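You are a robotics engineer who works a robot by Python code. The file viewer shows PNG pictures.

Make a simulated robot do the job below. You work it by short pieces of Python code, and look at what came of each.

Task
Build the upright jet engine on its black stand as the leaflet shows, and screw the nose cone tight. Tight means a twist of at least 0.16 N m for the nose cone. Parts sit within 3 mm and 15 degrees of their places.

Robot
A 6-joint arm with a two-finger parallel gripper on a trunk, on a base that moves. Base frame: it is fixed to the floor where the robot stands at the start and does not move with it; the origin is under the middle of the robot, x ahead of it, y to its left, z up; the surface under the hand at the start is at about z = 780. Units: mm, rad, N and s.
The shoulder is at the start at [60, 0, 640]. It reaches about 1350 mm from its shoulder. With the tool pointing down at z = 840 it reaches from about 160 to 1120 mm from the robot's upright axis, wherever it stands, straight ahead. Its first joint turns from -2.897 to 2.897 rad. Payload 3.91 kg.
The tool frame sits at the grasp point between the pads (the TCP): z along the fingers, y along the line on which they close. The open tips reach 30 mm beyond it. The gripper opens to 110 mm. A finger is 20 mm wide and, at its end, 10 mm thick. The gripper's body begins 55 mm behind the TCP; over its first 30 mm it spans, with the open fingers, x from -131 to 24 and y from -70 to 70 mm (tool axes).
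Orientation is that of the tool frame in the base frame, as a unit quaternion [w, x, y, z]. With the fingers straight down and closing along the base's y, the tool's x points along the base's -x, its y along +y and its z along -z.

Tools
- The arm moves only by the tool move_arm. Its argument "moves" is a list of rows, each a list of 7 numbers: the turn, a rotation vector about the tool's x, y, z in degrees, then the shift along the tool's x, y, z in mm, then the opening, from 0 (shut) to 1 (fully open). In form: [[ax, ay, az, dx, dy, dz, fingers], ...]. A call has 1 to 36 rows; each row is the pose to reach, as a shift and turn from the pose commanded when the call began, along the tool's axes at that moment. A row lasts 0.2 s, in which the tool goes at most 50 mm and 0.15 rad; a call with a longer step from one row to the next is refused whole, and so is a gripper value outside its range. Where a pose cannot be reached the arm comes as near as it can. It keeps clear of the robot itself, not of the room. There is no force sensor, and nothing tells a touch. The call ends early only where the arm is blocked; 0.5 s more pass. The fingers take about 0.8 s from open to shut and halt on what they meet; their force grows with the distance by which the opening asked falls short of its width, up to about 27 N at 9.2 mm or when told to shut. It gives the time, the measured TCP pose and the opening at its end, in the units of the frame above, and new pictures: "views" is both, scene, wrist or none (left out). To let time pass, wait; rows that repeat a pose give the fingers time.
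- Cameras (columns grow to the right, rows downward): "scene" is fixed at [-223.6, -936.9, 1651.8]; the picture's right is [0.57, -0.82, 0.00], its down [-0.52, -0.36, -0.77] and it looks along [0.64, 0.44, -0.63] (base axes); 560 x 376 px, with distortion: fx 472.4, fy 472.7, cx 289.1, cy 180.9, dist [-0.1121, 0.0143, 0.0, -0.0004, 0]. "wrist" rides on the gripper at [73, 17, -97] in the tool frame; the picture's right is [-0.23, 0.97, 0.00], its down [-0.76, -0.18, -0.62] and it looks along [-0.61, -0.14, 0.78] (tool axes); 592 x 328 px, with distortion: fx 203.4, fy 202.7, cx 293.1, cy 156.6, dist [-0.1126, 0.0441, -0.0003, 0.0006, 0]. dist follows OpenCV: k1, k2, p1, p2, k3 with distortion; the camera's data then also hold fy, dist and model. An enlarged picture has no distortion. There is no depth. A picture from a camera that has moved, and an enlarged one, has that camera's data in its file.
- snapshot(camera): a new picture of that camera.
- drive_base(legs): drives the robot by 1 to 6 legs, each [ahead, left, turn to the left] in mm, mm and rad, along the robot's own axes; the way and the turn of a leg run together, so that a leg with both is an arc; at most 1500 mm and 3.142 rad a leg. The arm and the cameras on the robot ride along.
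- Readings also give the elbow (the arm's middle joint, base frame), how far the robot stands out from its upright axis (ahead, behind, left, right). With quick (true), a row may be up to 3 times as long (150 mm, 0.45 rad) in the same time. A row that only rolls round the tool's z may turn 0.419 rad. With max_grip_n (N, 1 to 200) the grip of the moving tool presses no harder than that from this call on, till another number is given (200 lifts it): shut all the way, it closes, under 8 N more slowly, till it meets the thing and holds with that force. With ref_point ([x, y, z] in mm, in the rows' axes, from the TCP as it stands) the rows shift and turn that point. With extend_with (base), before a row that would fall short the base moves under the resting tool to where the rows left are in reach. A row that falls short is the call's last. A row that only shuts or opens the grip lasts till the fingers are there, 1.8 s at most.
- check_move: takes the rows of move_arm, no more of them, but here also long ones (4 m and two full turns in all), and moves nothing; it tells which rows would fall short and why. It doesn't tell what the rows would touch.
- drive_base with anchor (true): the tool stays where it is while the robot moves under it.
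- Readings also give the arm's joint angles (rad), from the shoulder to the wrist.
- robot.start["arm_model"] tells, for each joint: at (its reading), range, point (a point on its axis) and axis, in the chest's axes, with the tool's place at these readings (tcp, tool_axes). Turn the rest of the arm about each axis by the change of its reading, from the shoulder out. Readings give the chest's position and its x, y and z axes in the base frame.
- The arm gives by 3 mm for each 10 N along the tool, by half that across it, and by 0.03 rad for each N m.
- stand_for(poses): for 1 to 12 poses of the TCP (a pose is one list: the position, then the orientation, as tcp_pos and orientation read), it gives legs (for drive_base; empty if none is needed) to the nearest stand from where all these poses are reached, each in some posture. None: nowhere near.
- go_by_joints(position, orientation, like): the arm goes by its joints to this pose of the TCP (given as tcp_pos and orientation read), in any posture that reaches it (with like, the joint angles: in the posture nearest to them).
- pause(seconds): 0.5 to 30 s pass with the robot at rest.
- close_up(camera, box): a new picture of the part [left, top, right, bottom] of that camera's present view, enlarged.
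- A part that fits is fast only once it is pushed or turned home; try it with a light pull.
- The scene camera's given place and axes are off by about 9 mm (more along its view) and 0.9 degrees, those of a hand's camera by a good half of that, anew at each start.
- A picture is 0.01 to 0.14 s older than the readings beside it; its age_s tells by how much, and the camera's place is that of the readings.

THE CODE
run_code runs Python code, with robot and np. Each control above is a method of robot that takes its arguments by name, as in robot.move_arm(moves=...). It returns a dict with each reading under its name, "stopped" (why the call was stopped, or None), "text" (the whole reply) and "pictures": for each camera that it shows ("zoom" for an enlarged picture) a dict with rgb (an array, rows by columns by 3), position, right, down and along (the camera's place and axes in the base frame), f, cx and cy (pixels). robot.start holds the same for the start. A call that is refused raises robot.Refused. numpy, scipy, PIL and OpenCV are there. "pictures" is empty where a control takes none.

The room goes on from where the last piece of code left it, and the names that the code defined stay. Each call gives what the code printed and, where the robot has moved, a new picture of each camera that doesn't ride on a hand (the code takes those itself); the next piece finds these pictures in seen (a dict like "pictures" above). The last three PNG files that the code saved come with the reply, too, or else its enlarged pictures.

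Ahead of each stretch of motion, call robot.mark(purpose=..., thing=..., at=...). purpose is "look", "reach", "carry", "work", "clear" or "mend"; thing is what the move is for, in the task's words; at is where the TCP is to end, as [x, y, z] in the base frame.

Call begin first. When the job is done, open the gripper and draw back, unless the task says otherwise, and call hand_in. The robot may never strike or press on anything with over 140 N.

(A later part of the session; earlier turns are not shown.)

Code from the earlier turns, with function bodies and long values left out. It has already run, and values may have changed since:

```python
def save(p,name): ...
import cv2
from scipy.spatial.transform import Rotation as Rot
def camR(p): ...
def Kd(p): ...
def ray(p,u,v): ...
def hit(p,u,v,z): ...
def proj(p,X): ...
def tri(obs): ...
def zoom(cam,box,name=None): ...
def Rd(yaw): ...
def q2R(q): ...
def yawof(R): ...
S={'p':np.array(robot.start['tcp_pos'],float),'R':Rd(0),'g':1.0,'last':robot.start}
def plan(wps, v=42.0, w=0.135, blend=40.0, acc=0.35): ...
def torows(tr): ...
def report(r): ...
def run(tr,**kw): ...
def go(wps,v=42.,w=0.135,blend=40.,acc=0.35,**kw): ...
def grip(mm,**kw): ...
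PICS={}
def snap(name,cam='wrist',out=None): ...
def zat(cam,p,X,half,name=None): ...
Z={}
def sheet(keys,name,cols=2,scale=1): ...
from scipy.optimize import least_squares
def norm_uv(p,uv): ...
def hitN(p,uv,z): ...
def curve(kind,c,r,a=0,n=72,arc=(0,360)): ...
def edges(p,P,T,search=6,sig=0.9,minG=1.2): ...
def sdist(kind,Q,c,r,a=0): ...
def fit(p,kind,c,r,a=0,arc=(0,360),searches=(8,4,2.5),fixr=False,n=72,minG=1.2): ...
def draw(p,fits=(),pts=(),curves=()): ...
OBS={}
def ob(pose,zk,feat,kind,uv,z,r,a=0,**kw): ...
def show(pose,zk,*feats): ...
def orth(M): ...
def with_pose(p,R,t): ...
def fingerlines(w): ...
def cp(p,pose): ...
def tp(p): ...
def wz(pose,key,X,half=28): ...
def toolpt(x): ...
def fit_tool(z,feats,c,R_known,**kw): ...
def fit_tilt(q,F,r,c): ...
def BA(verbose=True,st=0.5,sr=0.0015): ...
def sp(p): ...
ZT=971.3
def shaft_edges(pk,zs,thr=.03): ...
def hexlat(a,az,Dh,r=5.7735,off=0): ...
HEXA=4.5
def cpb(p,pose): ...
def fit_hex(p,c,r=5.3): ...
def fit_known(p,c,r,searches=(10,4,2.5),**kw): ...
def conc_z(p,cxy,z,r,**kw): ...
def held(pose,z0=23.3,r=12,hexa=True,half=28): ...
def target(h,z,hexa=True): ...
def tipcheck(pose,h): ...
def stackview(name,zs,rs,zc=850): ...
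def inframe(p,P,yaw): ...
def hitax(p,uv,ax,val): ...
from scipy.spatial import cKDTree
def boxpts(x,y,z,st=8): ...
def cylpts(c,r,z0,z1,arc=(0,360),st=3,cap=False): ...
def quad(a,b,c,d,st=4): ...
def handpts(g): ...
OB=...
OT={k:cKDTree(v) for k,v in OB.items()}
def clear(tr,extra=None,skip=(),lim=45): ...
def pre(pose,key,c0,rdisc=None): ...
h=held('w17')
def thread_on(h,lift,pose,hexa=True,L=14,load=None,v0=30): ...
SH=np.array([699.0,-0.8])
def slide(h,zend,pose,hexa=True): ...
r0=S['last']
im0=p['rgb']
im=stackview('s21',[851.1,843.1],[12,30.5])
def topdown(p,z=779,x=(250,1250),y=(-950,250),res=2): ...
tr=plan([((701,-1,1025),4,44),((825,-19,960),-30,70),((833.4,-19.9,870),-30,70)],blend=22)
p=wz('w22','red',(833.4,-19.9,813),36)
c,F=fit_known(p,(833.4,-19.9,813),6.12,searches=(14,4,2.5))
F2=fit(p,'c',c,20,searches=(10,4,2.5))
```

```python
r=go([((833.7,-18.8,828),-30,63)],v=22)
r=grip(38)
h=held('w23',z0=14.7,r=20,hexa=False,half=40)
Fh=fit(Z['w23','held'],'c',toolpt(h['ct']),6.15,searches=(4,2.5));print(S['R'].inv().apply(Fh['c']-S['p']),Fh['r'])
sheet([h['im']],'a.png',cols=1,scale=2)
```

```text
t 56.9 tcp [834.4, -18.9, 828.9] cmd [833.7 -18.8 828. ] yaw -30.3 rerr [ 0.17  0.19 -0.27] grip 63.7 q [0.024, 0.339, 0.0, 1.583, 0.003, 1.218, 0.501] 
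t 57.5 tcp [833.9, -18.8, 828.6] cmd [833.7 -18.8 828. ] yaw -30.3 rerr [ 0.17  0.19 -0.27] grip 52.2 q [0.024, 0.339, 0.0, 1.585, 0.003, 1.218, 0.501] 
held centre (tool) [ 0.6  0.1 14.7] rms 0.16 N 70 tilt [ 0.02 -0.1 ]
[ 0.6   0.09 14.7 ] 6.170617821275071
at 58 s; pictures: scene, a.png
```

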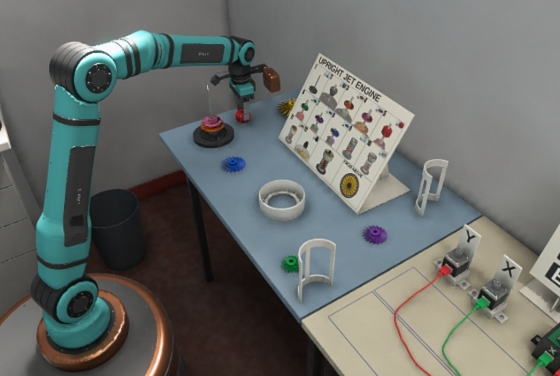

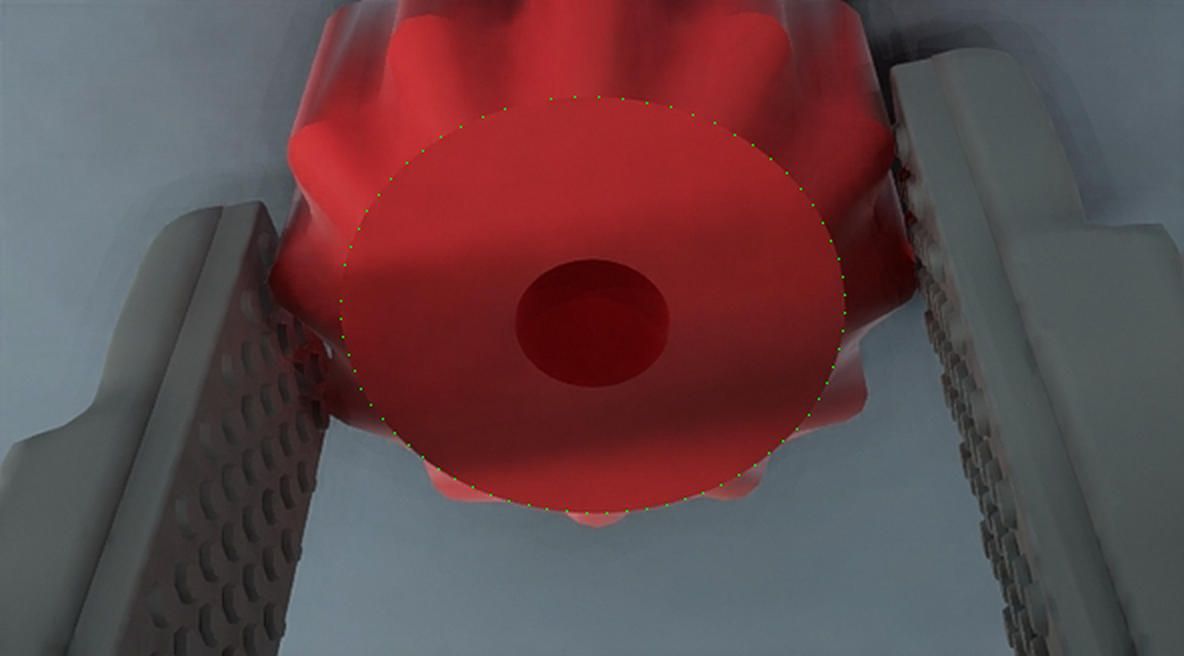

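```python
def target(h,z,hexa=True):
    yaw=HEXA-h['a'] if hexa else h['yaw']
    c=h['ch'] if hexa else h['ct']
    return np.r_[SH-Rd(yaw).apply([c[0],c[1],0])[:2],z],yaw
h['yaw']=0
tr,P,yw=thread_on(h,[((828,-18,960),-25,None)],'w24',hexa=False,L=34,load=cylpts((0,0),27,15,49))
robot.mark(purpose='carry',thing='red combustor',at=[700,0,927])
r=run(tr)
h2=held('w24',z0=14.7,r=20,hexa=False,half=40)
s24=snap('s24','scene');p=sp(zat('scene',sp(s24),(699.5,-1.5,975),31))
F=fit(p,'c',toolpt(h['ct']),6.1,searches=(3,2));print(F['c'],F['r'],'lateral',(F['c'][:2]-SH)@np.array([.71,-.70]))
cv=[curve('c',toolpt(h['ct']+(0,0,34)),20)[0],curve('c',(*SH,ZT-50),5.7)[0]]
sheet([draw(p,[F],curves=cv)[60:300,150:410]],'a.png',cols=1,scale=3.5)
```

```text
rows 14 clear {('cam', 'shaft'): (39.3, 3), ('load', 'shaft'): (11.9, 11), ('fingers', 'shaft'): (26.8, 13)}
t 60.8 tcp [700.8, 0.9, 1027.1] cmd [ 699.6   -0.9 1025. ] yaw -0.1 rerr [ 0.    0.   -0.11] grip 52.2 q [0.0, 0.07, 0.0, 1.574, 0.0, 1.496, 0.002] 
held centre (tool) [ 0.6   0.1  14.69] rms 0.16 N 71 tilt [ 0.08 -0.02]
[ 700.01   -1.24 1010.3 ] 6.041585483528921 lateral 1.0240118084783039
at 61 s; pictures: scene, a.png
```

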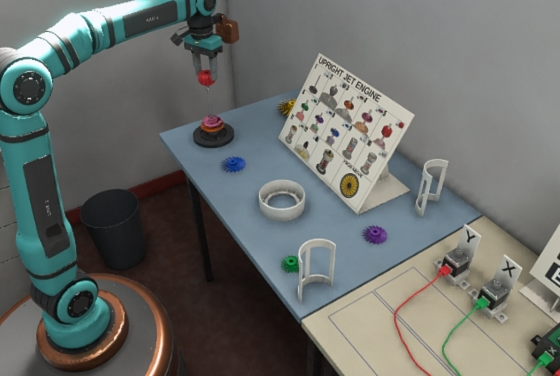

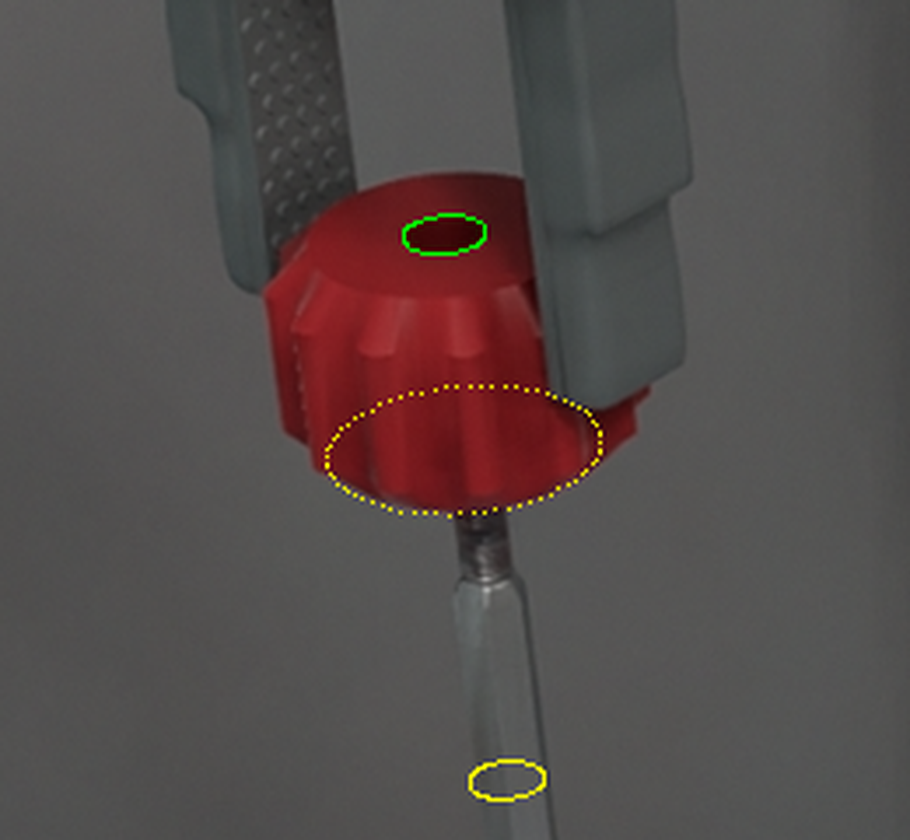

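```python
P1=P+(-.25,.25,0)
r=go([((P1[0],P1[1],1022),0,None),((P1[0],P1[1],987),0,None)],v=[4,9],blend=1)
h2=held('w25',z0=14.7,r=20,hexa=False,half=40);F=tipcheck('w25',h)
im0=draw(Z['w25','held'],[h2['F'],F])
if np.linalg.norm(h2['ct']-h['ct'])<0.8:
    r=go([((P1[0],P1[1],925),0,None)],v=16)
    robot.mark(purpose='clear',thing='red combustor',at=[697,0,1015])
    r=grip(64)
im=stackview('s26',[885.1],[20],zc=870)
sheet([im0,im],'a.png',cols=1,scale=2)
```

```text
t 62.9 tcp [700.0, -0.2, 988.6] cmd [699.35  -0.65 987.  ] yaw -0.1 rerr [ 0.    0.   -0.11] grip 52.2 q [0.0, 0.07, 0.0, 1.642, 0.0, 1.426, 0.002] 
held centre (tool) [ 0.6   0.1  14.68] rms 0.15 N 70 tilt [ 0.09 -0.06]
tip [698.92  -0.46 971.3 ] r 2.98 N 72 bore [698.75  -0.55 972.3 ] tip-bore [0.17 0.09]
t 64.6 tcp [698.9, -0.4, 925.7] cmd [699.35  -0.65 925.  ] yaw -0.1 rerr [ 0.   -0.11 -0.11] grip 52.2 q [-0.002, 0.08, 0.0, 1.744, 0.0, 1.312, 0.003] 
t 65.1 tcp [698.3, 1.3, 926.5] cmd [699.35  -0.65 925.  ] yaw -0.1 rerr [ 0.    0.   -0.11] grip 64.0 q [-0.002, 0.08, 0.0, 1.744, 0.0, 1.312, 0.003]
at 65 s; pictures: scene, a.png
```

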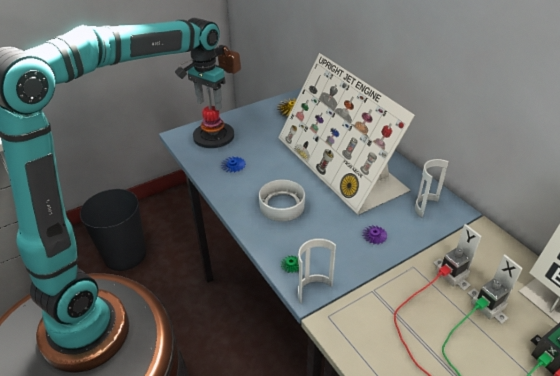

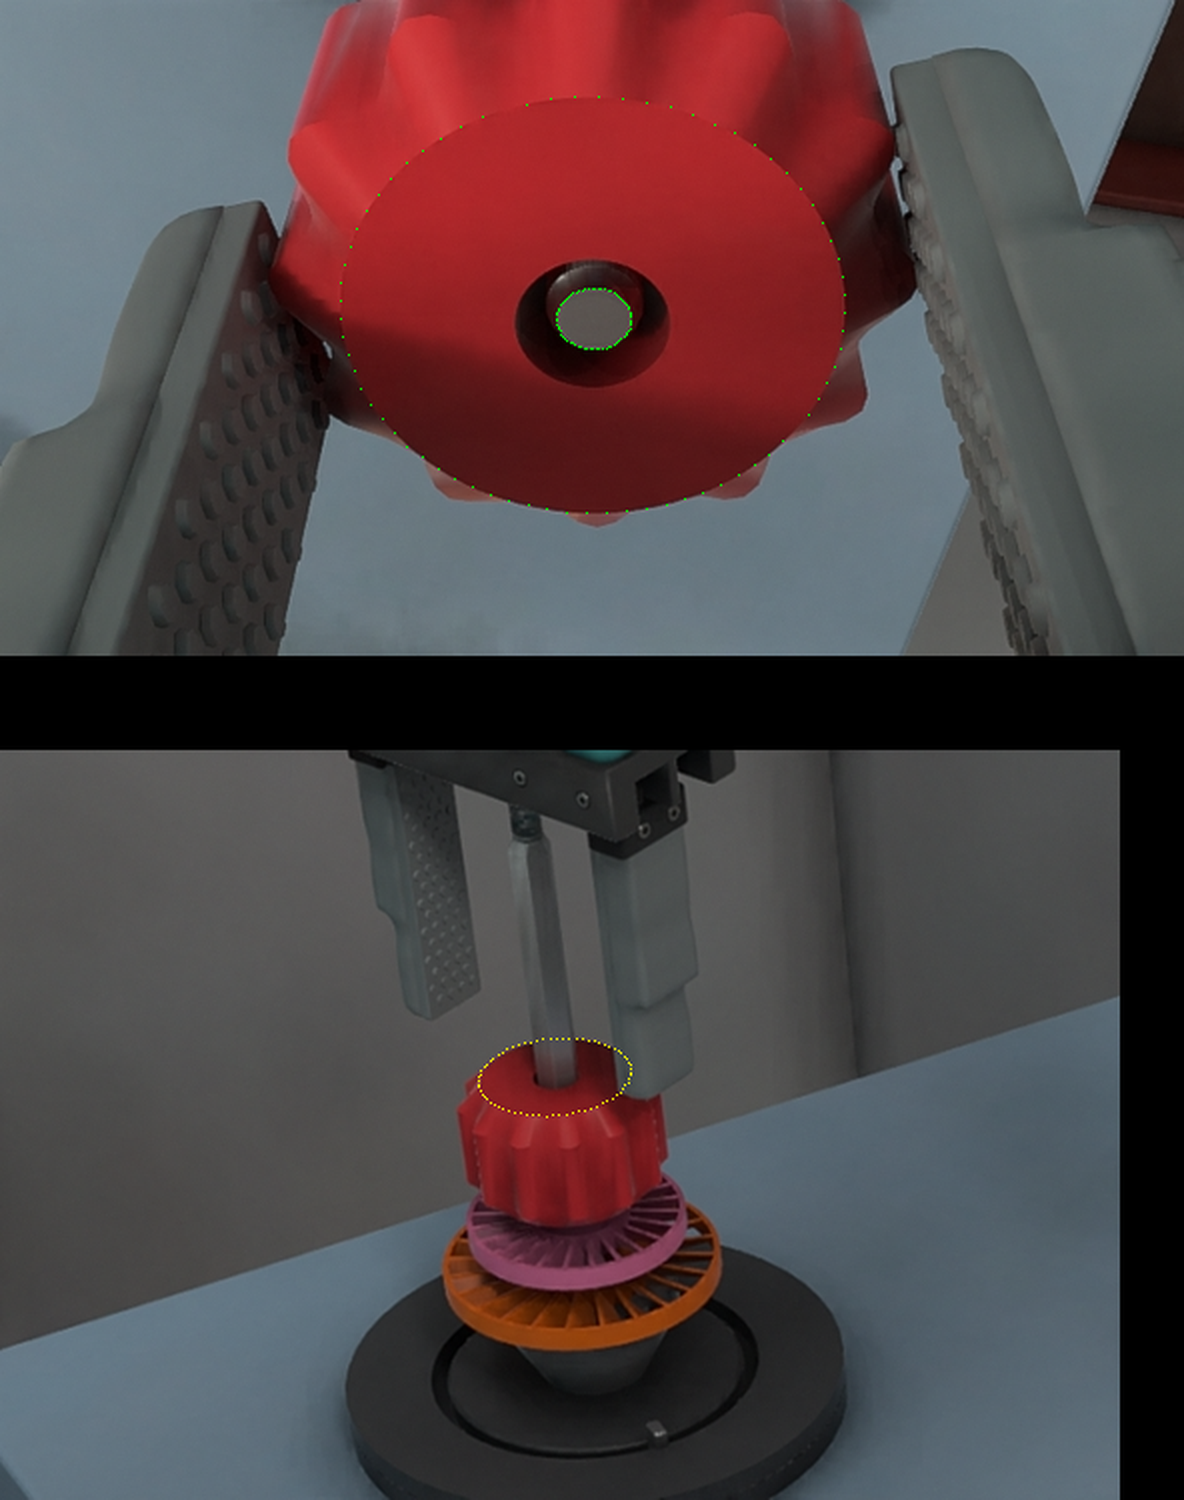

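```python
def cl_pose(p,yaw,g,on):
    R=Rd(yaw) if not isinstance(yaw,Rot) else yaw
    return {hn:round(float(OT[on].query(np.array(p)+R.apply(hp))[0].min()),1) for hn,hp in handpts(g).items()}
for yaw in range(-60,131,8): print(yaw,cl_pose((387.9,-518.3,815.5),yaw,36,'cas1'))
```

```text
-60 {'copper': 1.7, 'cam': 97.9, 'rail': 5.1, 'wrist': 2.0, 'fingers': 31.2}
-52 {'copper': 3.2, 'cam': 93.2, 'rail': 2.1, 'wrist': 2.2, 'fingers': 29.1}
-44 {'copper': 13.1, 'cam': 88.1, 'rail': 1.1, 'wrist': 2.9, 'fingers': 28.0}
-36 {'copper': 23.6, 'cam': 82.5, 'rail': 2.7, 'wrist': 2.2, 'fingers': 28.0}
-28 {'copper': 34.3, 'cam': 76.5, 'rail': 5.1, 'wrist': 2.0, 'fingers': 28.9}
-20 {'copper': 44.9, 'cam': 70.1, 'rail': 5.3, 'wrist': 2.5, 'fingers': 29.1}
-12 {'copper': 55.4, 'cam': 63.4, 'rail': 3.4, 'wrist': 2.5, 'fingers': 28.1}
-4 {'copper': 65.5, 'cam': 56.5, 'rail': 1.6, 'wrist': 2.2, 'fingers': 27.9}
4 {'copper': 75.2, 'cam': 49.6, 'rail': 1.5, 'wrist': 2.4, 'fingers': 28.8}
12 {'copper': 84.4, 'cam': 41.9, 'rail': 4.2, 'wrist': 2.2, 'fingers': 30.7}
20 {'copper': 93.0, 'cam': 32.5, 'rail': 9.6, 'wrist': 2.4, 'fingers': 33.4}
28 {'copper': 101.1, 'cam': 21.7, 'rail': 16.5, 'wrist': 2.5, 'fingers': 36.8}
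36 {'copper': 108.5, 'cam': 9.5, 'rail': 24.4, 'wrist': 2.3, 'fingers': 40.9}
44 {'copper': 115.0, 'cam': 0.4, 'rail': 31.1, 'wrist': 2.1, 'fingers': 45.3}
52 {'copper': 119.8, 'cam': 0.5, 'rail': 35.8, 'wrist': 2.5, 'fingers': 49.8}
60 {'copper': 122.6, 'cam': 0.6, 'rail': 38.6, 'wrist': 2.6, 'fingers': 52.7}
68 {'copper': 123.3, 'cam': 0.8, 'rail': 39.3, 'wrist': 2.0, 'fingers': 54.6}
76 {'copper': 122.0, 'cam': 1.2, 'rail': 38.0, 'wrist': 2.1, 'fingers': 52.0}
84 {'copper': 118.6, 'cam': 0.8, 'rail': 34.6, 'wrist': 2.8, 'fingers': 48.6}
92 {'copper': 113.2, 'cam': 1.0, 'rail': 29.2, 'wrist': 2.3, 'fingers': 43.9}
100 {'copper': 106.3, 'cam': 1.0, 'rail': 22.0, 'wrist': 2.1, 'fingers': 39.6}
108 {'copper': 98.7, 'cam': 0.3, 'rail': 14.3, 'wrist': 2.4, 'fingers': 35.7}
116 {'copper': 90.5, 'cam': 0.6, 'rail': 7.7, 'wrist': 2.4, 'fingers': 32.5}
124 {'copper': 81.7, 'cam': 8.4, 'rail': 3.1, 'wrist': 2.4, 'fingers': 30.0}
at 65 s; pictures: none, as the robot has not moved
```

```python
def handpts(g):
    H={'copper':boxpts((-131,-60),(-48,48),(-150,-48)),'cam':boxpts((55,110),(0,41),(-142,-79)),'rail':boxpts((-24,24),(-max(57,g/2+16),max(57,g/2+16)),(-100,-54)),
       'wrist':np.vstack([cylpts((0,0),38,-145,-100,st=8),cylpts((0,0),62,-280,-145,st=12)])}
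    H['fingers']=np.vstack([boxpts((-10,10),(g/2,g/2+10),(5,30),4),boxpts((-10,10),(-g/2-10,-g/2),(5,30),4),boxpts((-10,10),(g/2,g/2+16),(-55,5),5),boxpts((-10,10),(-g/2-16,-g/2),(-55,5),5)])
    return H
print(cl_pose((387.9,-518.3,815.5),27,34,'cas1'))
tr=plan([((697,-1,1040),0,64),((405,-480,975),27,38),((387.9,-518.3,900),27,36)],blend=32);clear(tr)
robot.mark(purpose='reach',thing='green compressor wheel',at=[388,-517,817])
r=run(tr)
c,a,im=pre('w27','green',(387.9,-518.3,793),14)
p=cp(PICS['w27'],'w27')
sheet([im,draw(p,curves=[curve('c',(346.3,-616,z),43.5,arc=(-24,156))[0] for z in(779,919)])],'a.png',cols=1,scale=2)
```

```text
{'copper': 100.1, 'cam': 25.1, 'rail': 15.8, 'wrist': 25.4, 'fingers': 36.8}
rows 21 clear {('rail', 'shaft'): (10.0, 0), ('fingers', 'shaft'): (25.0, 3), ('fingers', 'cas1'): (36.4, 20), ('rail', 'cas1'): (38.4, 20)}
t 70.7 tcp [387.1, -518.0, 901.3] cmd [ 387.9 -518.3  900. ] yaw 27.2 rerr [-0.03  0.11  0.18] grip 36.3 q [1.007, 0.049, 0.0, 1.829, 0.0, 1.262, -1.48] 
green [ 388.17 -517.69  793.09] N 70 hex [ 388.18 -517.69  793.09] r 5.28 a 12.3 N 48
disc (array([ 388.18, -517.73,  788.76]), np.float64(13.778017859633099), 24)
at 71 s; pictures: scene, a.png
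```

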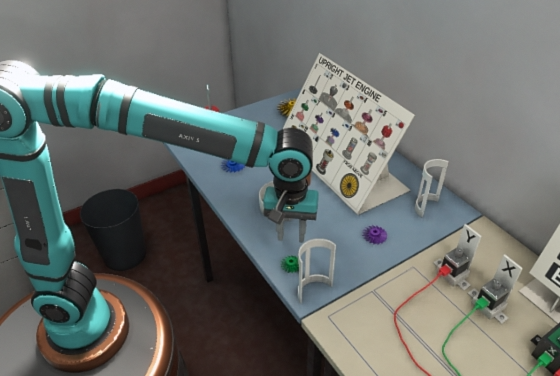

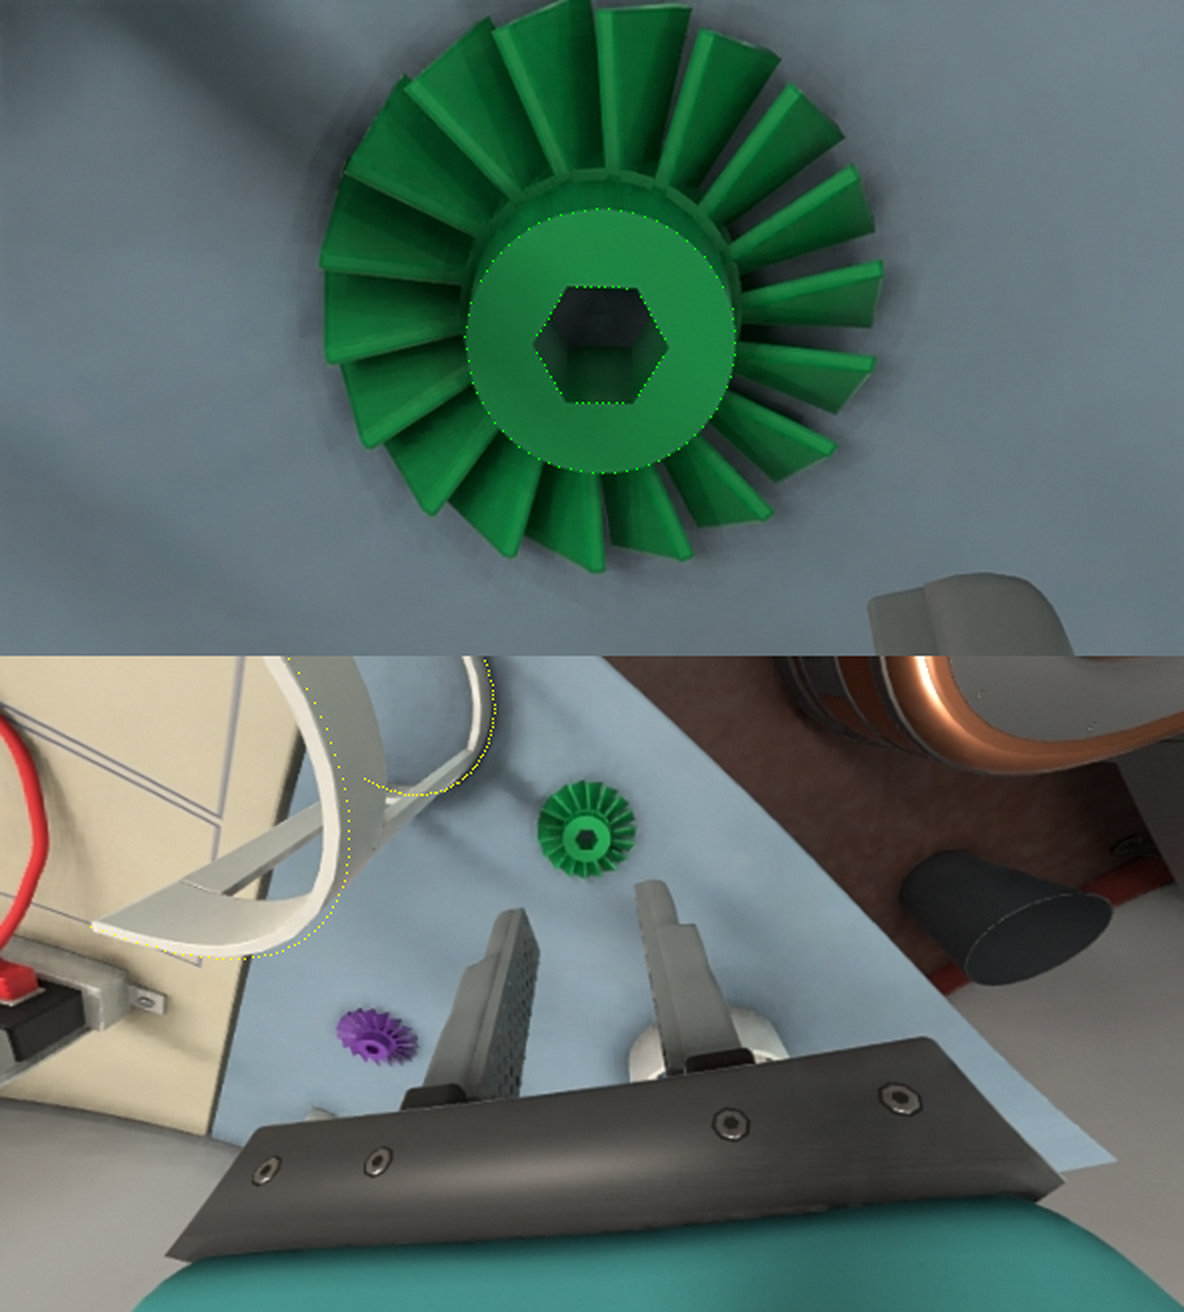

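```python
p=Z['w27','green']
# blade-tip top corners: radius should be the same all round at the right height
uvs=np.array([(299,5),(351,15),(397,43),(427,84),(440,131),(437,179),(417,223),(385,258),(345,278),(300,286),(256,278),(217,256),(186,222),(165,179),(161,133),(173,86),(203,44)],float)
for z in (783,785,787,789):
    Q=hitN(p,uvs,z);x=least_squares(lambda x:np.linalg.norm(Q[:,:2]-x[:2],axis=1)-x[2],[388,-517,25]).x;print(z,x,x[:2]-c[:2])
pc=Z['w27','cas']=cp(zoom('wrist',[30,0,260,160]),'w27')
wz('w27','purple',(587.6,-640.8,793),28);ob('w27','purple','purpleO','c',(587.6,-640.8,793),793,12,searches=(8,4,2))
sheet([pc['rgb']],'a.png',cols=1,scale=2)
```

```text
783 [ 388.78 -517.35   26.03] [0.61 0.34]
785 [ 388.07 -517.52   25.78] [-0.1   0.18]
787 [ 387.36 -517.69   25.53] [-0.81  0.01]
789 [ 386.65 -517.86   25.28] [-1.52 -0.16]
w27 purpleO [ 587.51 -641.05  793.  ] r 11.98 a 0.0 rms 0.13 N 71
at 71 s; pictures: a.png
```

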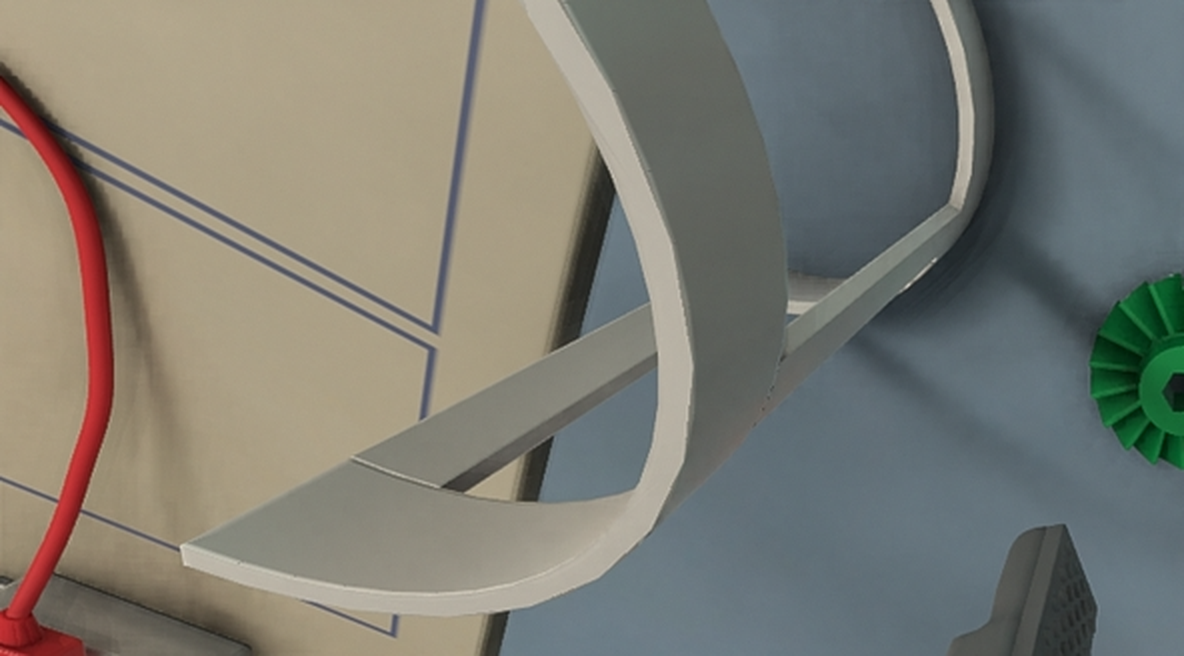

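```python
r=go([((388.2,-517.7,816.2),27.3,33)],v=24)
r=grip(12)
h=held('w28');sheet([h['im']],'a.png',cols=1,scale=2)
wheel=cylpts((0,0),27,30,37)
tr,P,yw=thread_on(h,[((392,-512,930),None,None)],'w29',load=wheel);print(P,yw)
```

```text
t 72.6 tcp [388.8, -516.7, 817.4] cmd [ 388.2 -517.7  816.2] yaw 27.2 rerr [ 0.17  0.28 -0.12] grip 33.4 q [1.004, 0.089, 0.0, 1.941, -0.002, 1.114, -1.477] 
t 73.1 tcp [388.1, -517.1, 818.5] cmd [ 388.2 -517.7  816.2] yaw 27.2 rerr [-0.25  0.06 -0.12] grip 21.9 q [1.005, 0.087, 0.0, 1.943, -0.002, 1.107, -1.477] 
held centre (tool) [ 0.3   0.05 23.46] rms 0.23 N 48 | hex [ 0.3   0.03 23.46] r 5.31 a(rel yaw) -14.13 N 48 tilt [ 0.18 -0.19]
rows 23 clear {('copper', 'fancase'): (44.8, 0), ('cam', 'cas1'): (25.2, 0), ('rail', 'cas1'): (16.7, 0), ('wrist', 'cas1'): (26.2, 0), ('fingers', 'cas1'): (43.1, 0), ('load', 'cas1'): (37.1, 0), ('load', 'shaft'): (12.9, 20), ('fingers', 'shaft'): (12.5, 22)}
[ 699.29   -0.74 1013.76] 18.630464181782514
at 73 s; pictures: scene, a.png
```

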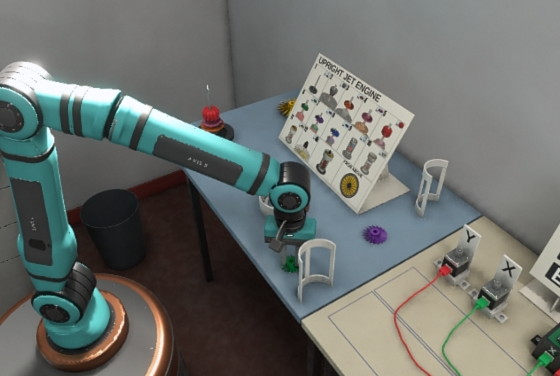

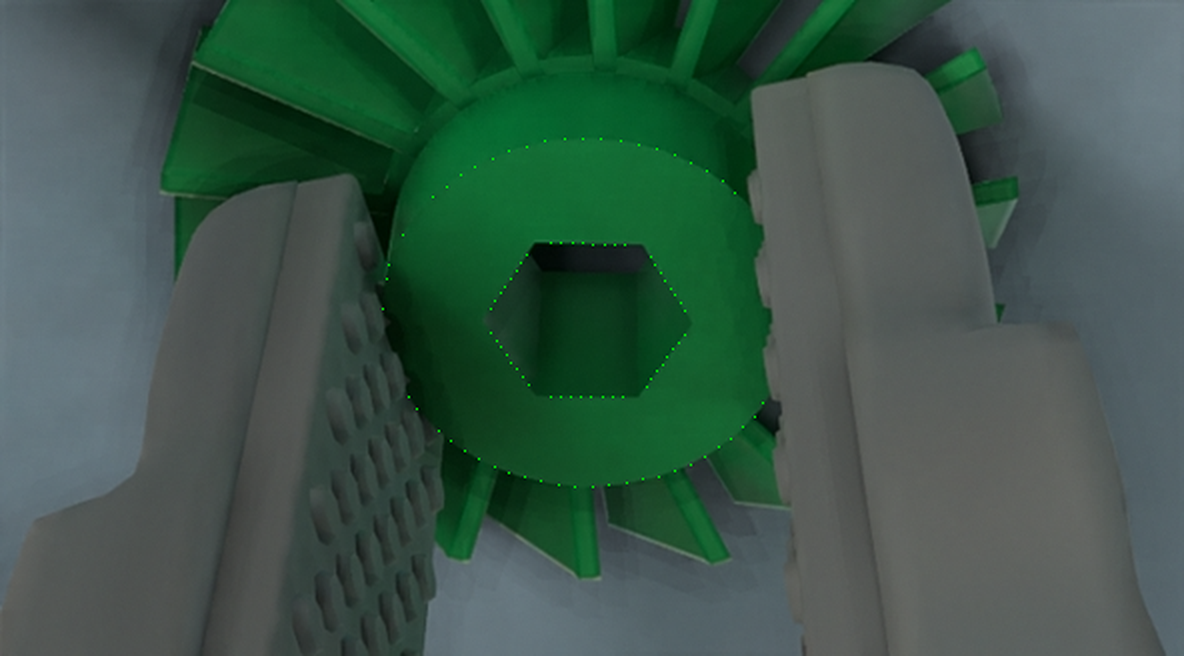

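```python
def carry_to_tip(tr,h,P,pa,pb):
    r=run(tr)
    h2=held(pa)
    ok=np.linalg.norm(h2['ch']-h['ch'])<1 and abs(h2['a']-h['a'])<6
    if not ok:
        sheet([h2['im']],'a.png',cols=1,scale=2);print('NOT OK');return h2,None
    P,yw=target(h2,ZT+h2['ct'][2]-.5)
    r=go([(P,yw,None)],v=10)
    h3=held(pb);F=tipcheck(pb,h2)
    sheet([draw(Z[pb,'held'],[h3['F'],h3['H'],F])],'a.png',cols=1,scale=2);return h2,F
robot.mark(purpose='carry',thing='green compressor wheel',at=[700,0,925])
h,F=carry_to_tip(tr,h,P,'w29','w30')
```

```text
t 78.7 tcp [698.8, 1.3, 1016.4] cmd [ 699.29   -0.74 1013.76] yaw 18.6 rerr [0.21 0.15 0.01] grip 21.9 q [-0.002, 0.07, 0.0, 1.593, 0.003, 1.477, -0.326] 
held centre (tool) [ 0.25  0.04 23.46] rms 0.30 N 53 | hex [ 0.25  0.05 23.46] r 5.31 a(rel yaw) -14.08 N 45 tilt [-0.05 -0.23]
t 80.1 tcp [699.9, 0.8, 995.5] cmd [699.25  -0.76 994.26] yaw 18.8 rerr [0.23 0.04 0.18] grip 21.9 q [0.0, 0.07, 0.0, 1.628, 0.003, 1.442, -0.328] 
held centre (tool) [ 0.23  0.05 23.48] rms 0.33 N 55 | hex [ 0.23  0.04 23.48] r 5.31 a(rel yaw) -14.32 N 47 tilt [-0.06 -0.2 ]
tip [698.59  -1.17 971.3 ] r 2.97 N 64 bore [699.   -0.8 970.8] tip-bore [-0.41 -0.37]
at 80 s; pictures: scene, a.png
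```

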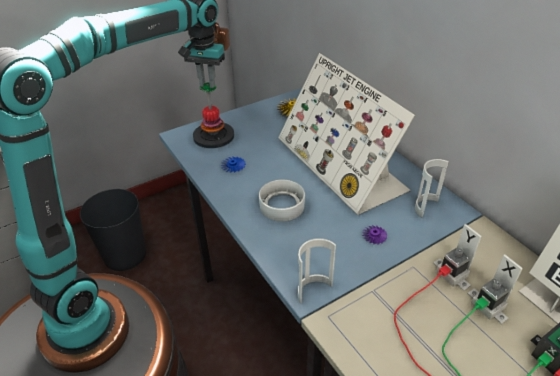

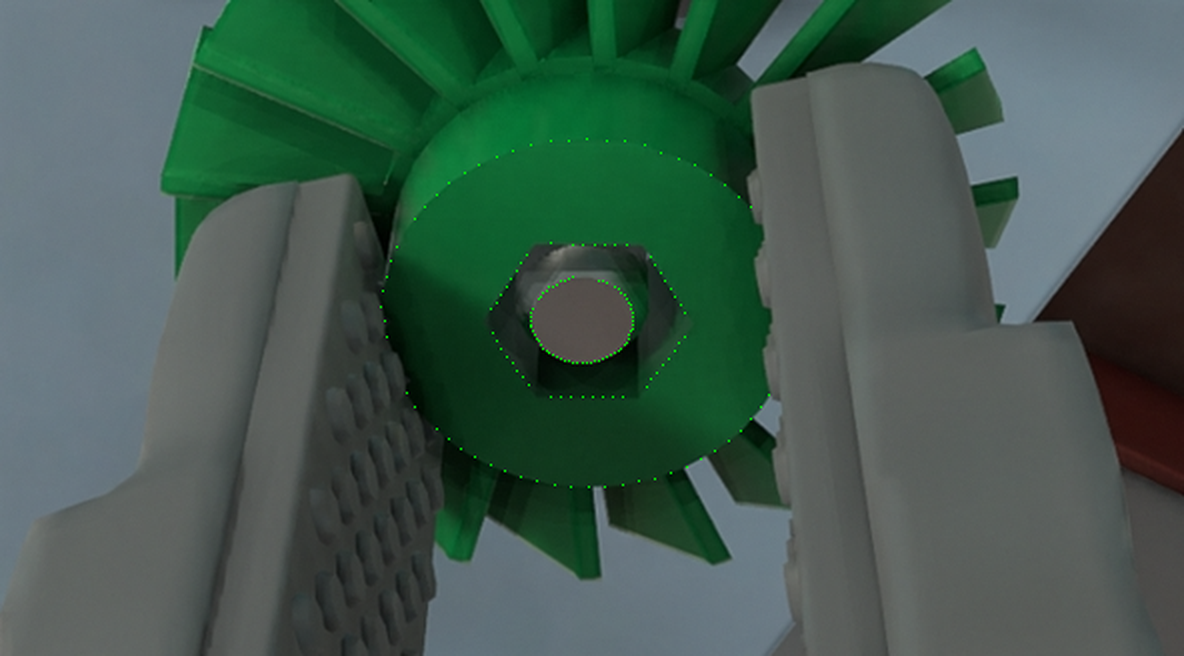

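```python
def slide(h,F,zend,pose):
    P,yw=target(h,zend);z0=S['p'][2];d=0.7*(F['c'][:2]-SH)+np.array([.1,0]);P[:2]+=d
    r=go([((P[0],P[1],z0-2),yw,None),((P[0],P[1],z0-16),yw,None),((P[0],P[1],zend+6),yw,None),(P,yw,None)],v=[4,7,16,6],blend=1)
    snap(pose);return wz(pose,'held',toolpt((0,0,23.3)),28)
def same_hold(pa,pb):
    # compare the near edge of the hub and blades between two pictures
    a=cv2.Canny(Z[pa,'held']['rgb'][:110],20,50).astype(np.float32);b=cv2.Canny(Z[pb,'held']['rgb'][:110],20,50).astype(np.float32)
    sh=cv2.phaseCorrelate(cv2.GaussianBlur(a[:,190:370],(0,0),1),cv2.GaussianBlur(b[:,190:370],(0,0),1));print('shift px',sh);return np.hypot(*sh[0])<6
p=slide(h,F,923,'w31')
if same_hold('w30','w31') and not S['last']['stopped']:
    robot.mark(purpose='clear',thing='green compressor wheel',at=[697,0,1015])
    r=grip(36)
im=stackview('s32',[899.1],[12],zc=880)
sheet([p['rgb'],im],'a.png',cols=1,scale=2)
```

```text
t 82.3 tcp [700.0, -0.8, 925.2] cmd [699.06  -1.02 923.  ] yaw 18.8 rerr [0.11 0.02 0.18] grip 21.9 q [0.0, 0.082, 0.0, 1.744, 0.003, 1.312, -0.328] 
shift px ((-0.04636685332309298, 0.02138450826797822), 0.7883955365640146)
t 82.9 tcp [698.9, 1.0, 924.5] cmd [699.06  -1.02 923.  ] yaw 18.8 rerr [0.11 0.02 0.18] grip 35.8 q [0.0, 0.082, 0.0, 1.745, 0.002, 1.312, -0.328]
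at 83 s; pictures: scene, a.png
```

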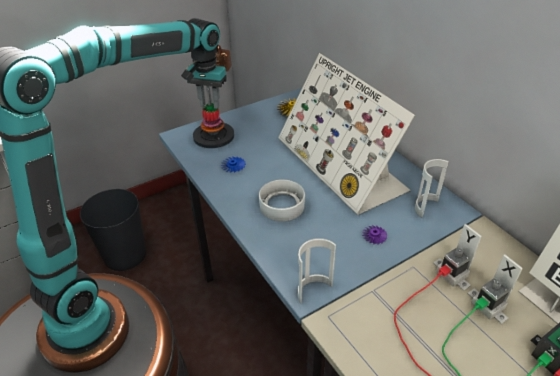

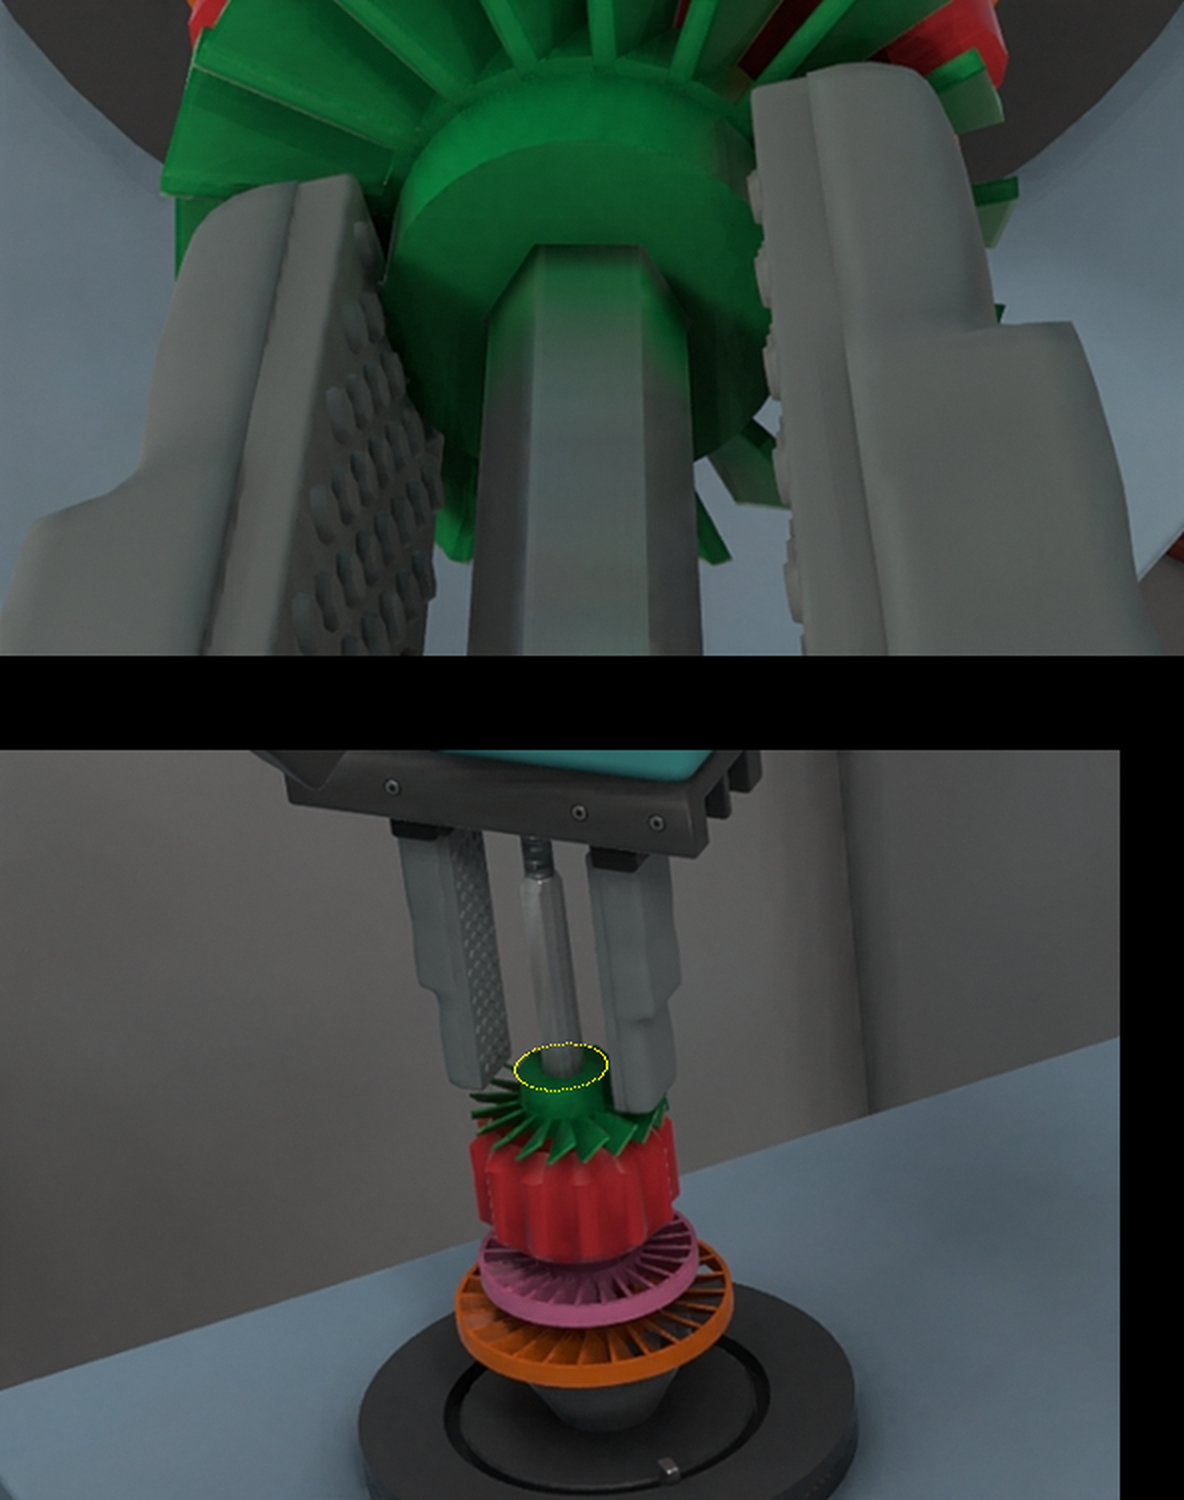

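```python
ps=sp(PICS['s32']);zy=sp(zoom('scene',[420,215,530,325],'a.png'))
print('Ybase',hit(ps,452,283,779),hit(ps,438,263,779),hit(ps,466,289,779))
for z in (860,880,900,920): print(z,hit(ps,465,225,z),hit(ps,481,235,z))
OB['Y']=cylpts((605,-860),60,779,900,cap=True);OT['Y']=cKDTree(OB['Y'])
for yaw in (-122.7,-62.7,-47.7,-32.7,-17.7,-2.7,117.3):
    print(yaw,{on:min(cl_pose((587.5,-641,816),yaw,36,on).items(),key=lambda t:t[1]) for on in('leaflet','cas2','Y')})
```

```text
Ybase [ 548.19 -862.49  779.  ] [ 588.52 -812.34  779.  ] [ 549.11 -896.32  779.  ]
860 [ 662.36 -836.12  860.  ] [ 650.74 -879.21  860.  ]
880 [ 639.78 -838.62  880.  ] [ 628.46 -880.63  880.  ]
900 [ 617.21 -841.13  900.  ] [ 606.18 -882.05  900.  ]
920 [ 594.64 -843.64  920.  ] [ 583.91 -883.46  920.  ]
-122.7 {'leaflet': ('cam', 19.4), 'cas2': ('rail', 89.7), 'Y': ('copper', 35.7)}
-62.7 {'leaflet': ('rail', 47.6), 'cas2': ('copper', 30.9), 'Y': ('copper', 20.6)}
-47.7 {'leaflet': ('rail', 46.5), 'cas2': ('copper', 8.7), 'Y': ('copper', 36.5)}
-32.7 {'leaflet': ('rail', 43.5), 'cas2': ('copper', 15.8), 'Y': ('copper', 66.9)}
-17.7 {'leaflet': ('copper', 23.1), 'cas2': ('copper', 15.1), 'Y': ('copper', 95.3)}
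-2.7 {'leaflet': ('copper', 0.9), 'cas2': ('copper', 9.4), 'Y': ('rail', 101.0)}
117.3 {'leaflet': ('rail', 47.6), 'cas2': ('cam', 80.9), 'Y': ('cam', 42.5)}
at 83 s; pictures: a.png
```

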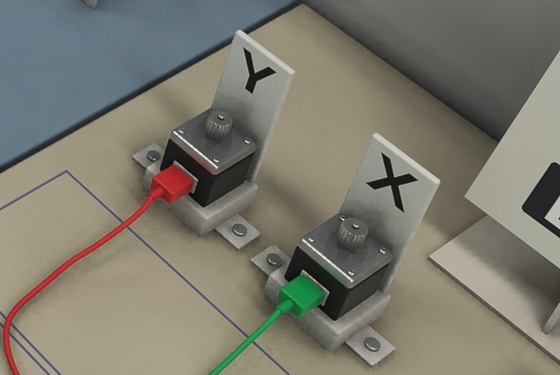

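```python
OB['Y']=np.vstack([cylpts((595,-850),40,779,850,cap=True),quad((635,-836,779),(622,-884,779),(622,-884,895),(635,-836,895))]);OT['Y']=cKDTree(OB['Y'])
OB['shaft']=np.vstack([cylpts(SH,6,793,ZT,cap=True),cylpts(SH,38,793,830),cylpts(SH,28,830,890)]);OT['shaft']=cKDTree(OB['shaft'])
tr=plan([((697,-1,1040),14,36),((575,-590,975),-62.7,36),((587.5,-641,862),-62.7,36)],blend=32);clear(tr)
print(robot.check_move(moves=torows(tr))['text'])
```

```text
rows 23 clear {('rail', 'shaft'): (8.1, 0), ('fingers', 'shaft'): (5.3, 0), ('copper', 'cas2'): (29.8, 21)}
every row is in reach
at 83 s; pictures: scene
```

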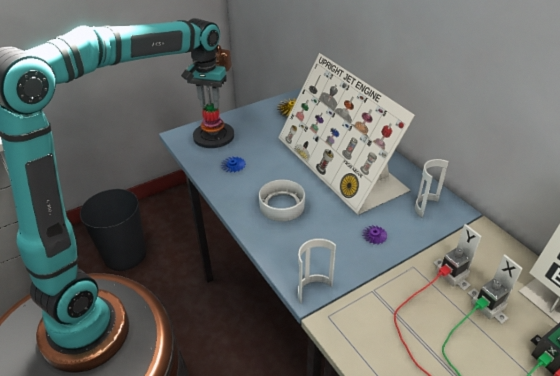

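```python
robot.mark(purpose='reach',thing='purple compressor wheel',at=[587.5,-640,817])
r=run(tr)
c,a,im=pre('w33','purple',(587.5,-641,793),15.5)
p=cp(PICS['w33'],'w33')
sheet([im,draw(p,curves=[curve('c',(759,-725,z),43.5,arc=(-9,172))[0] for z in(779,919)])],'a.png',cols=1,scale=2)
```

```text
t 88.6 tcp [587.5, -639.3, 862.9] cmd [ 587.5 -641.   862. ] yaw -62.5 rerr [0.   0.   0.18] grip 35.8 q [0.883, 0.417, 0.0, 1.401, 0.0, 1.318, 0.211] 
purple [ 588.78 -640.36  792.75] N 68 hex [ 588.78 -640.37  792.75] r 5.29 a 57.1 N 48
disc (array([ 588.79, -640.36,  784.73]), np.float64(16.009463438718914), 48)
at 89 s; pictures: scene, a.png
```

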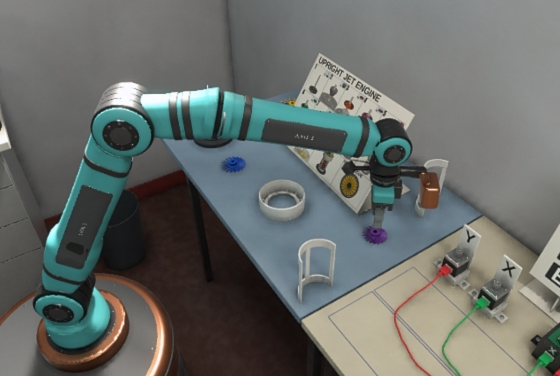

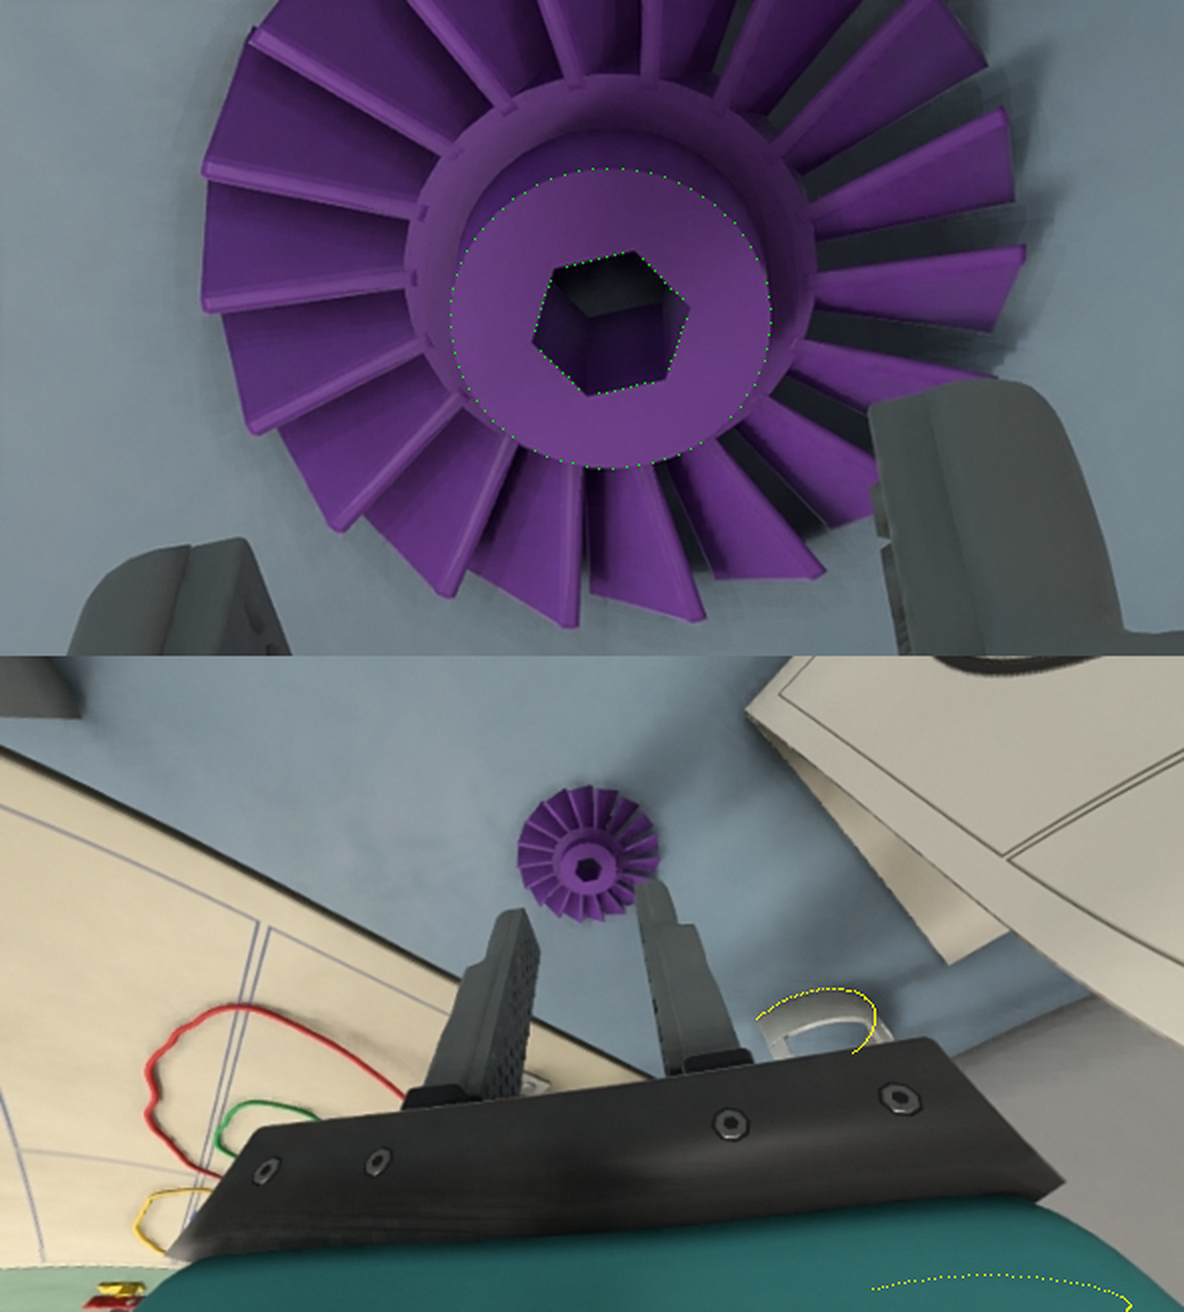

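```python
zhand=sp(zat('scene',sp(snap('s33','scene')),toolpt((-30,0,-80)),48))
r=go([((588.7,-640.4,816),-62.5,33)],v=22)
r=grip(12)
h=held('w34')
def drawhand(p):
    return draw(p,curves=[PICS['w33']['cmd'][0]+PICS['w33']['cmd'][1].apply(x) for x in [np.linspace((-131,y,z),(-60,y,z),12) for y in(-48,48) for z in(-48,-150)]+[np.linspace((55,y,z),(110,y,z),12) for y in(0,41) for z in(-79,-142)]])
sheet([h['im'],drawhand(zhand)],'a.png',cols=1,scale=2)
wheel=cylpts((0,0),33,30,37)
tr,P,yw=thread_on(h,[((578,-625,930),None,None)],'w35',load=wheel);print(P,yw)
```

```text
t 90.1 tcp [588.6, -638.4, 818.3] cmd [ 588.7 -640.4  816. ] yaw -62.5 rerr [ 0.12  0.2  -0.02] grip 32.8 q [0.88, 0.435, 0.0, 1.461, 0.0, 1.244, 0.213] 
t 91.1 tcp [588.4, -638.8, 818.5] cmd [ 588.7 -640.4  816. ] yaw -62.4 rerr [-0.1   0.06  0.08] grip 19.9 q [0.88, 0.433, 0.0, 1.463, -0.002, 1.241, 0.215] 
held centre (tool) [-0.99  0.13 23.36] rms 0.28 N 42 | hex [-0.99  0.05 23.36] r 5.29 a(rel yaw) -0.40 N 48 tilt [-0.08 -0.38]
rows 24 clear {('copper', 'cas2'): (29.1, 0), ('copper', 'Y'): (36.0, 0), ('copper', 'leaflet'): (29.1, 7), ('load', 'shaft'): (14.5, 20), ('fingers', 'shaft'): (12.4, 23)}
[ 698.02   -0.94 1013.66] 4.899043605699944
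at 91 s; pictures: scene, a.png
```

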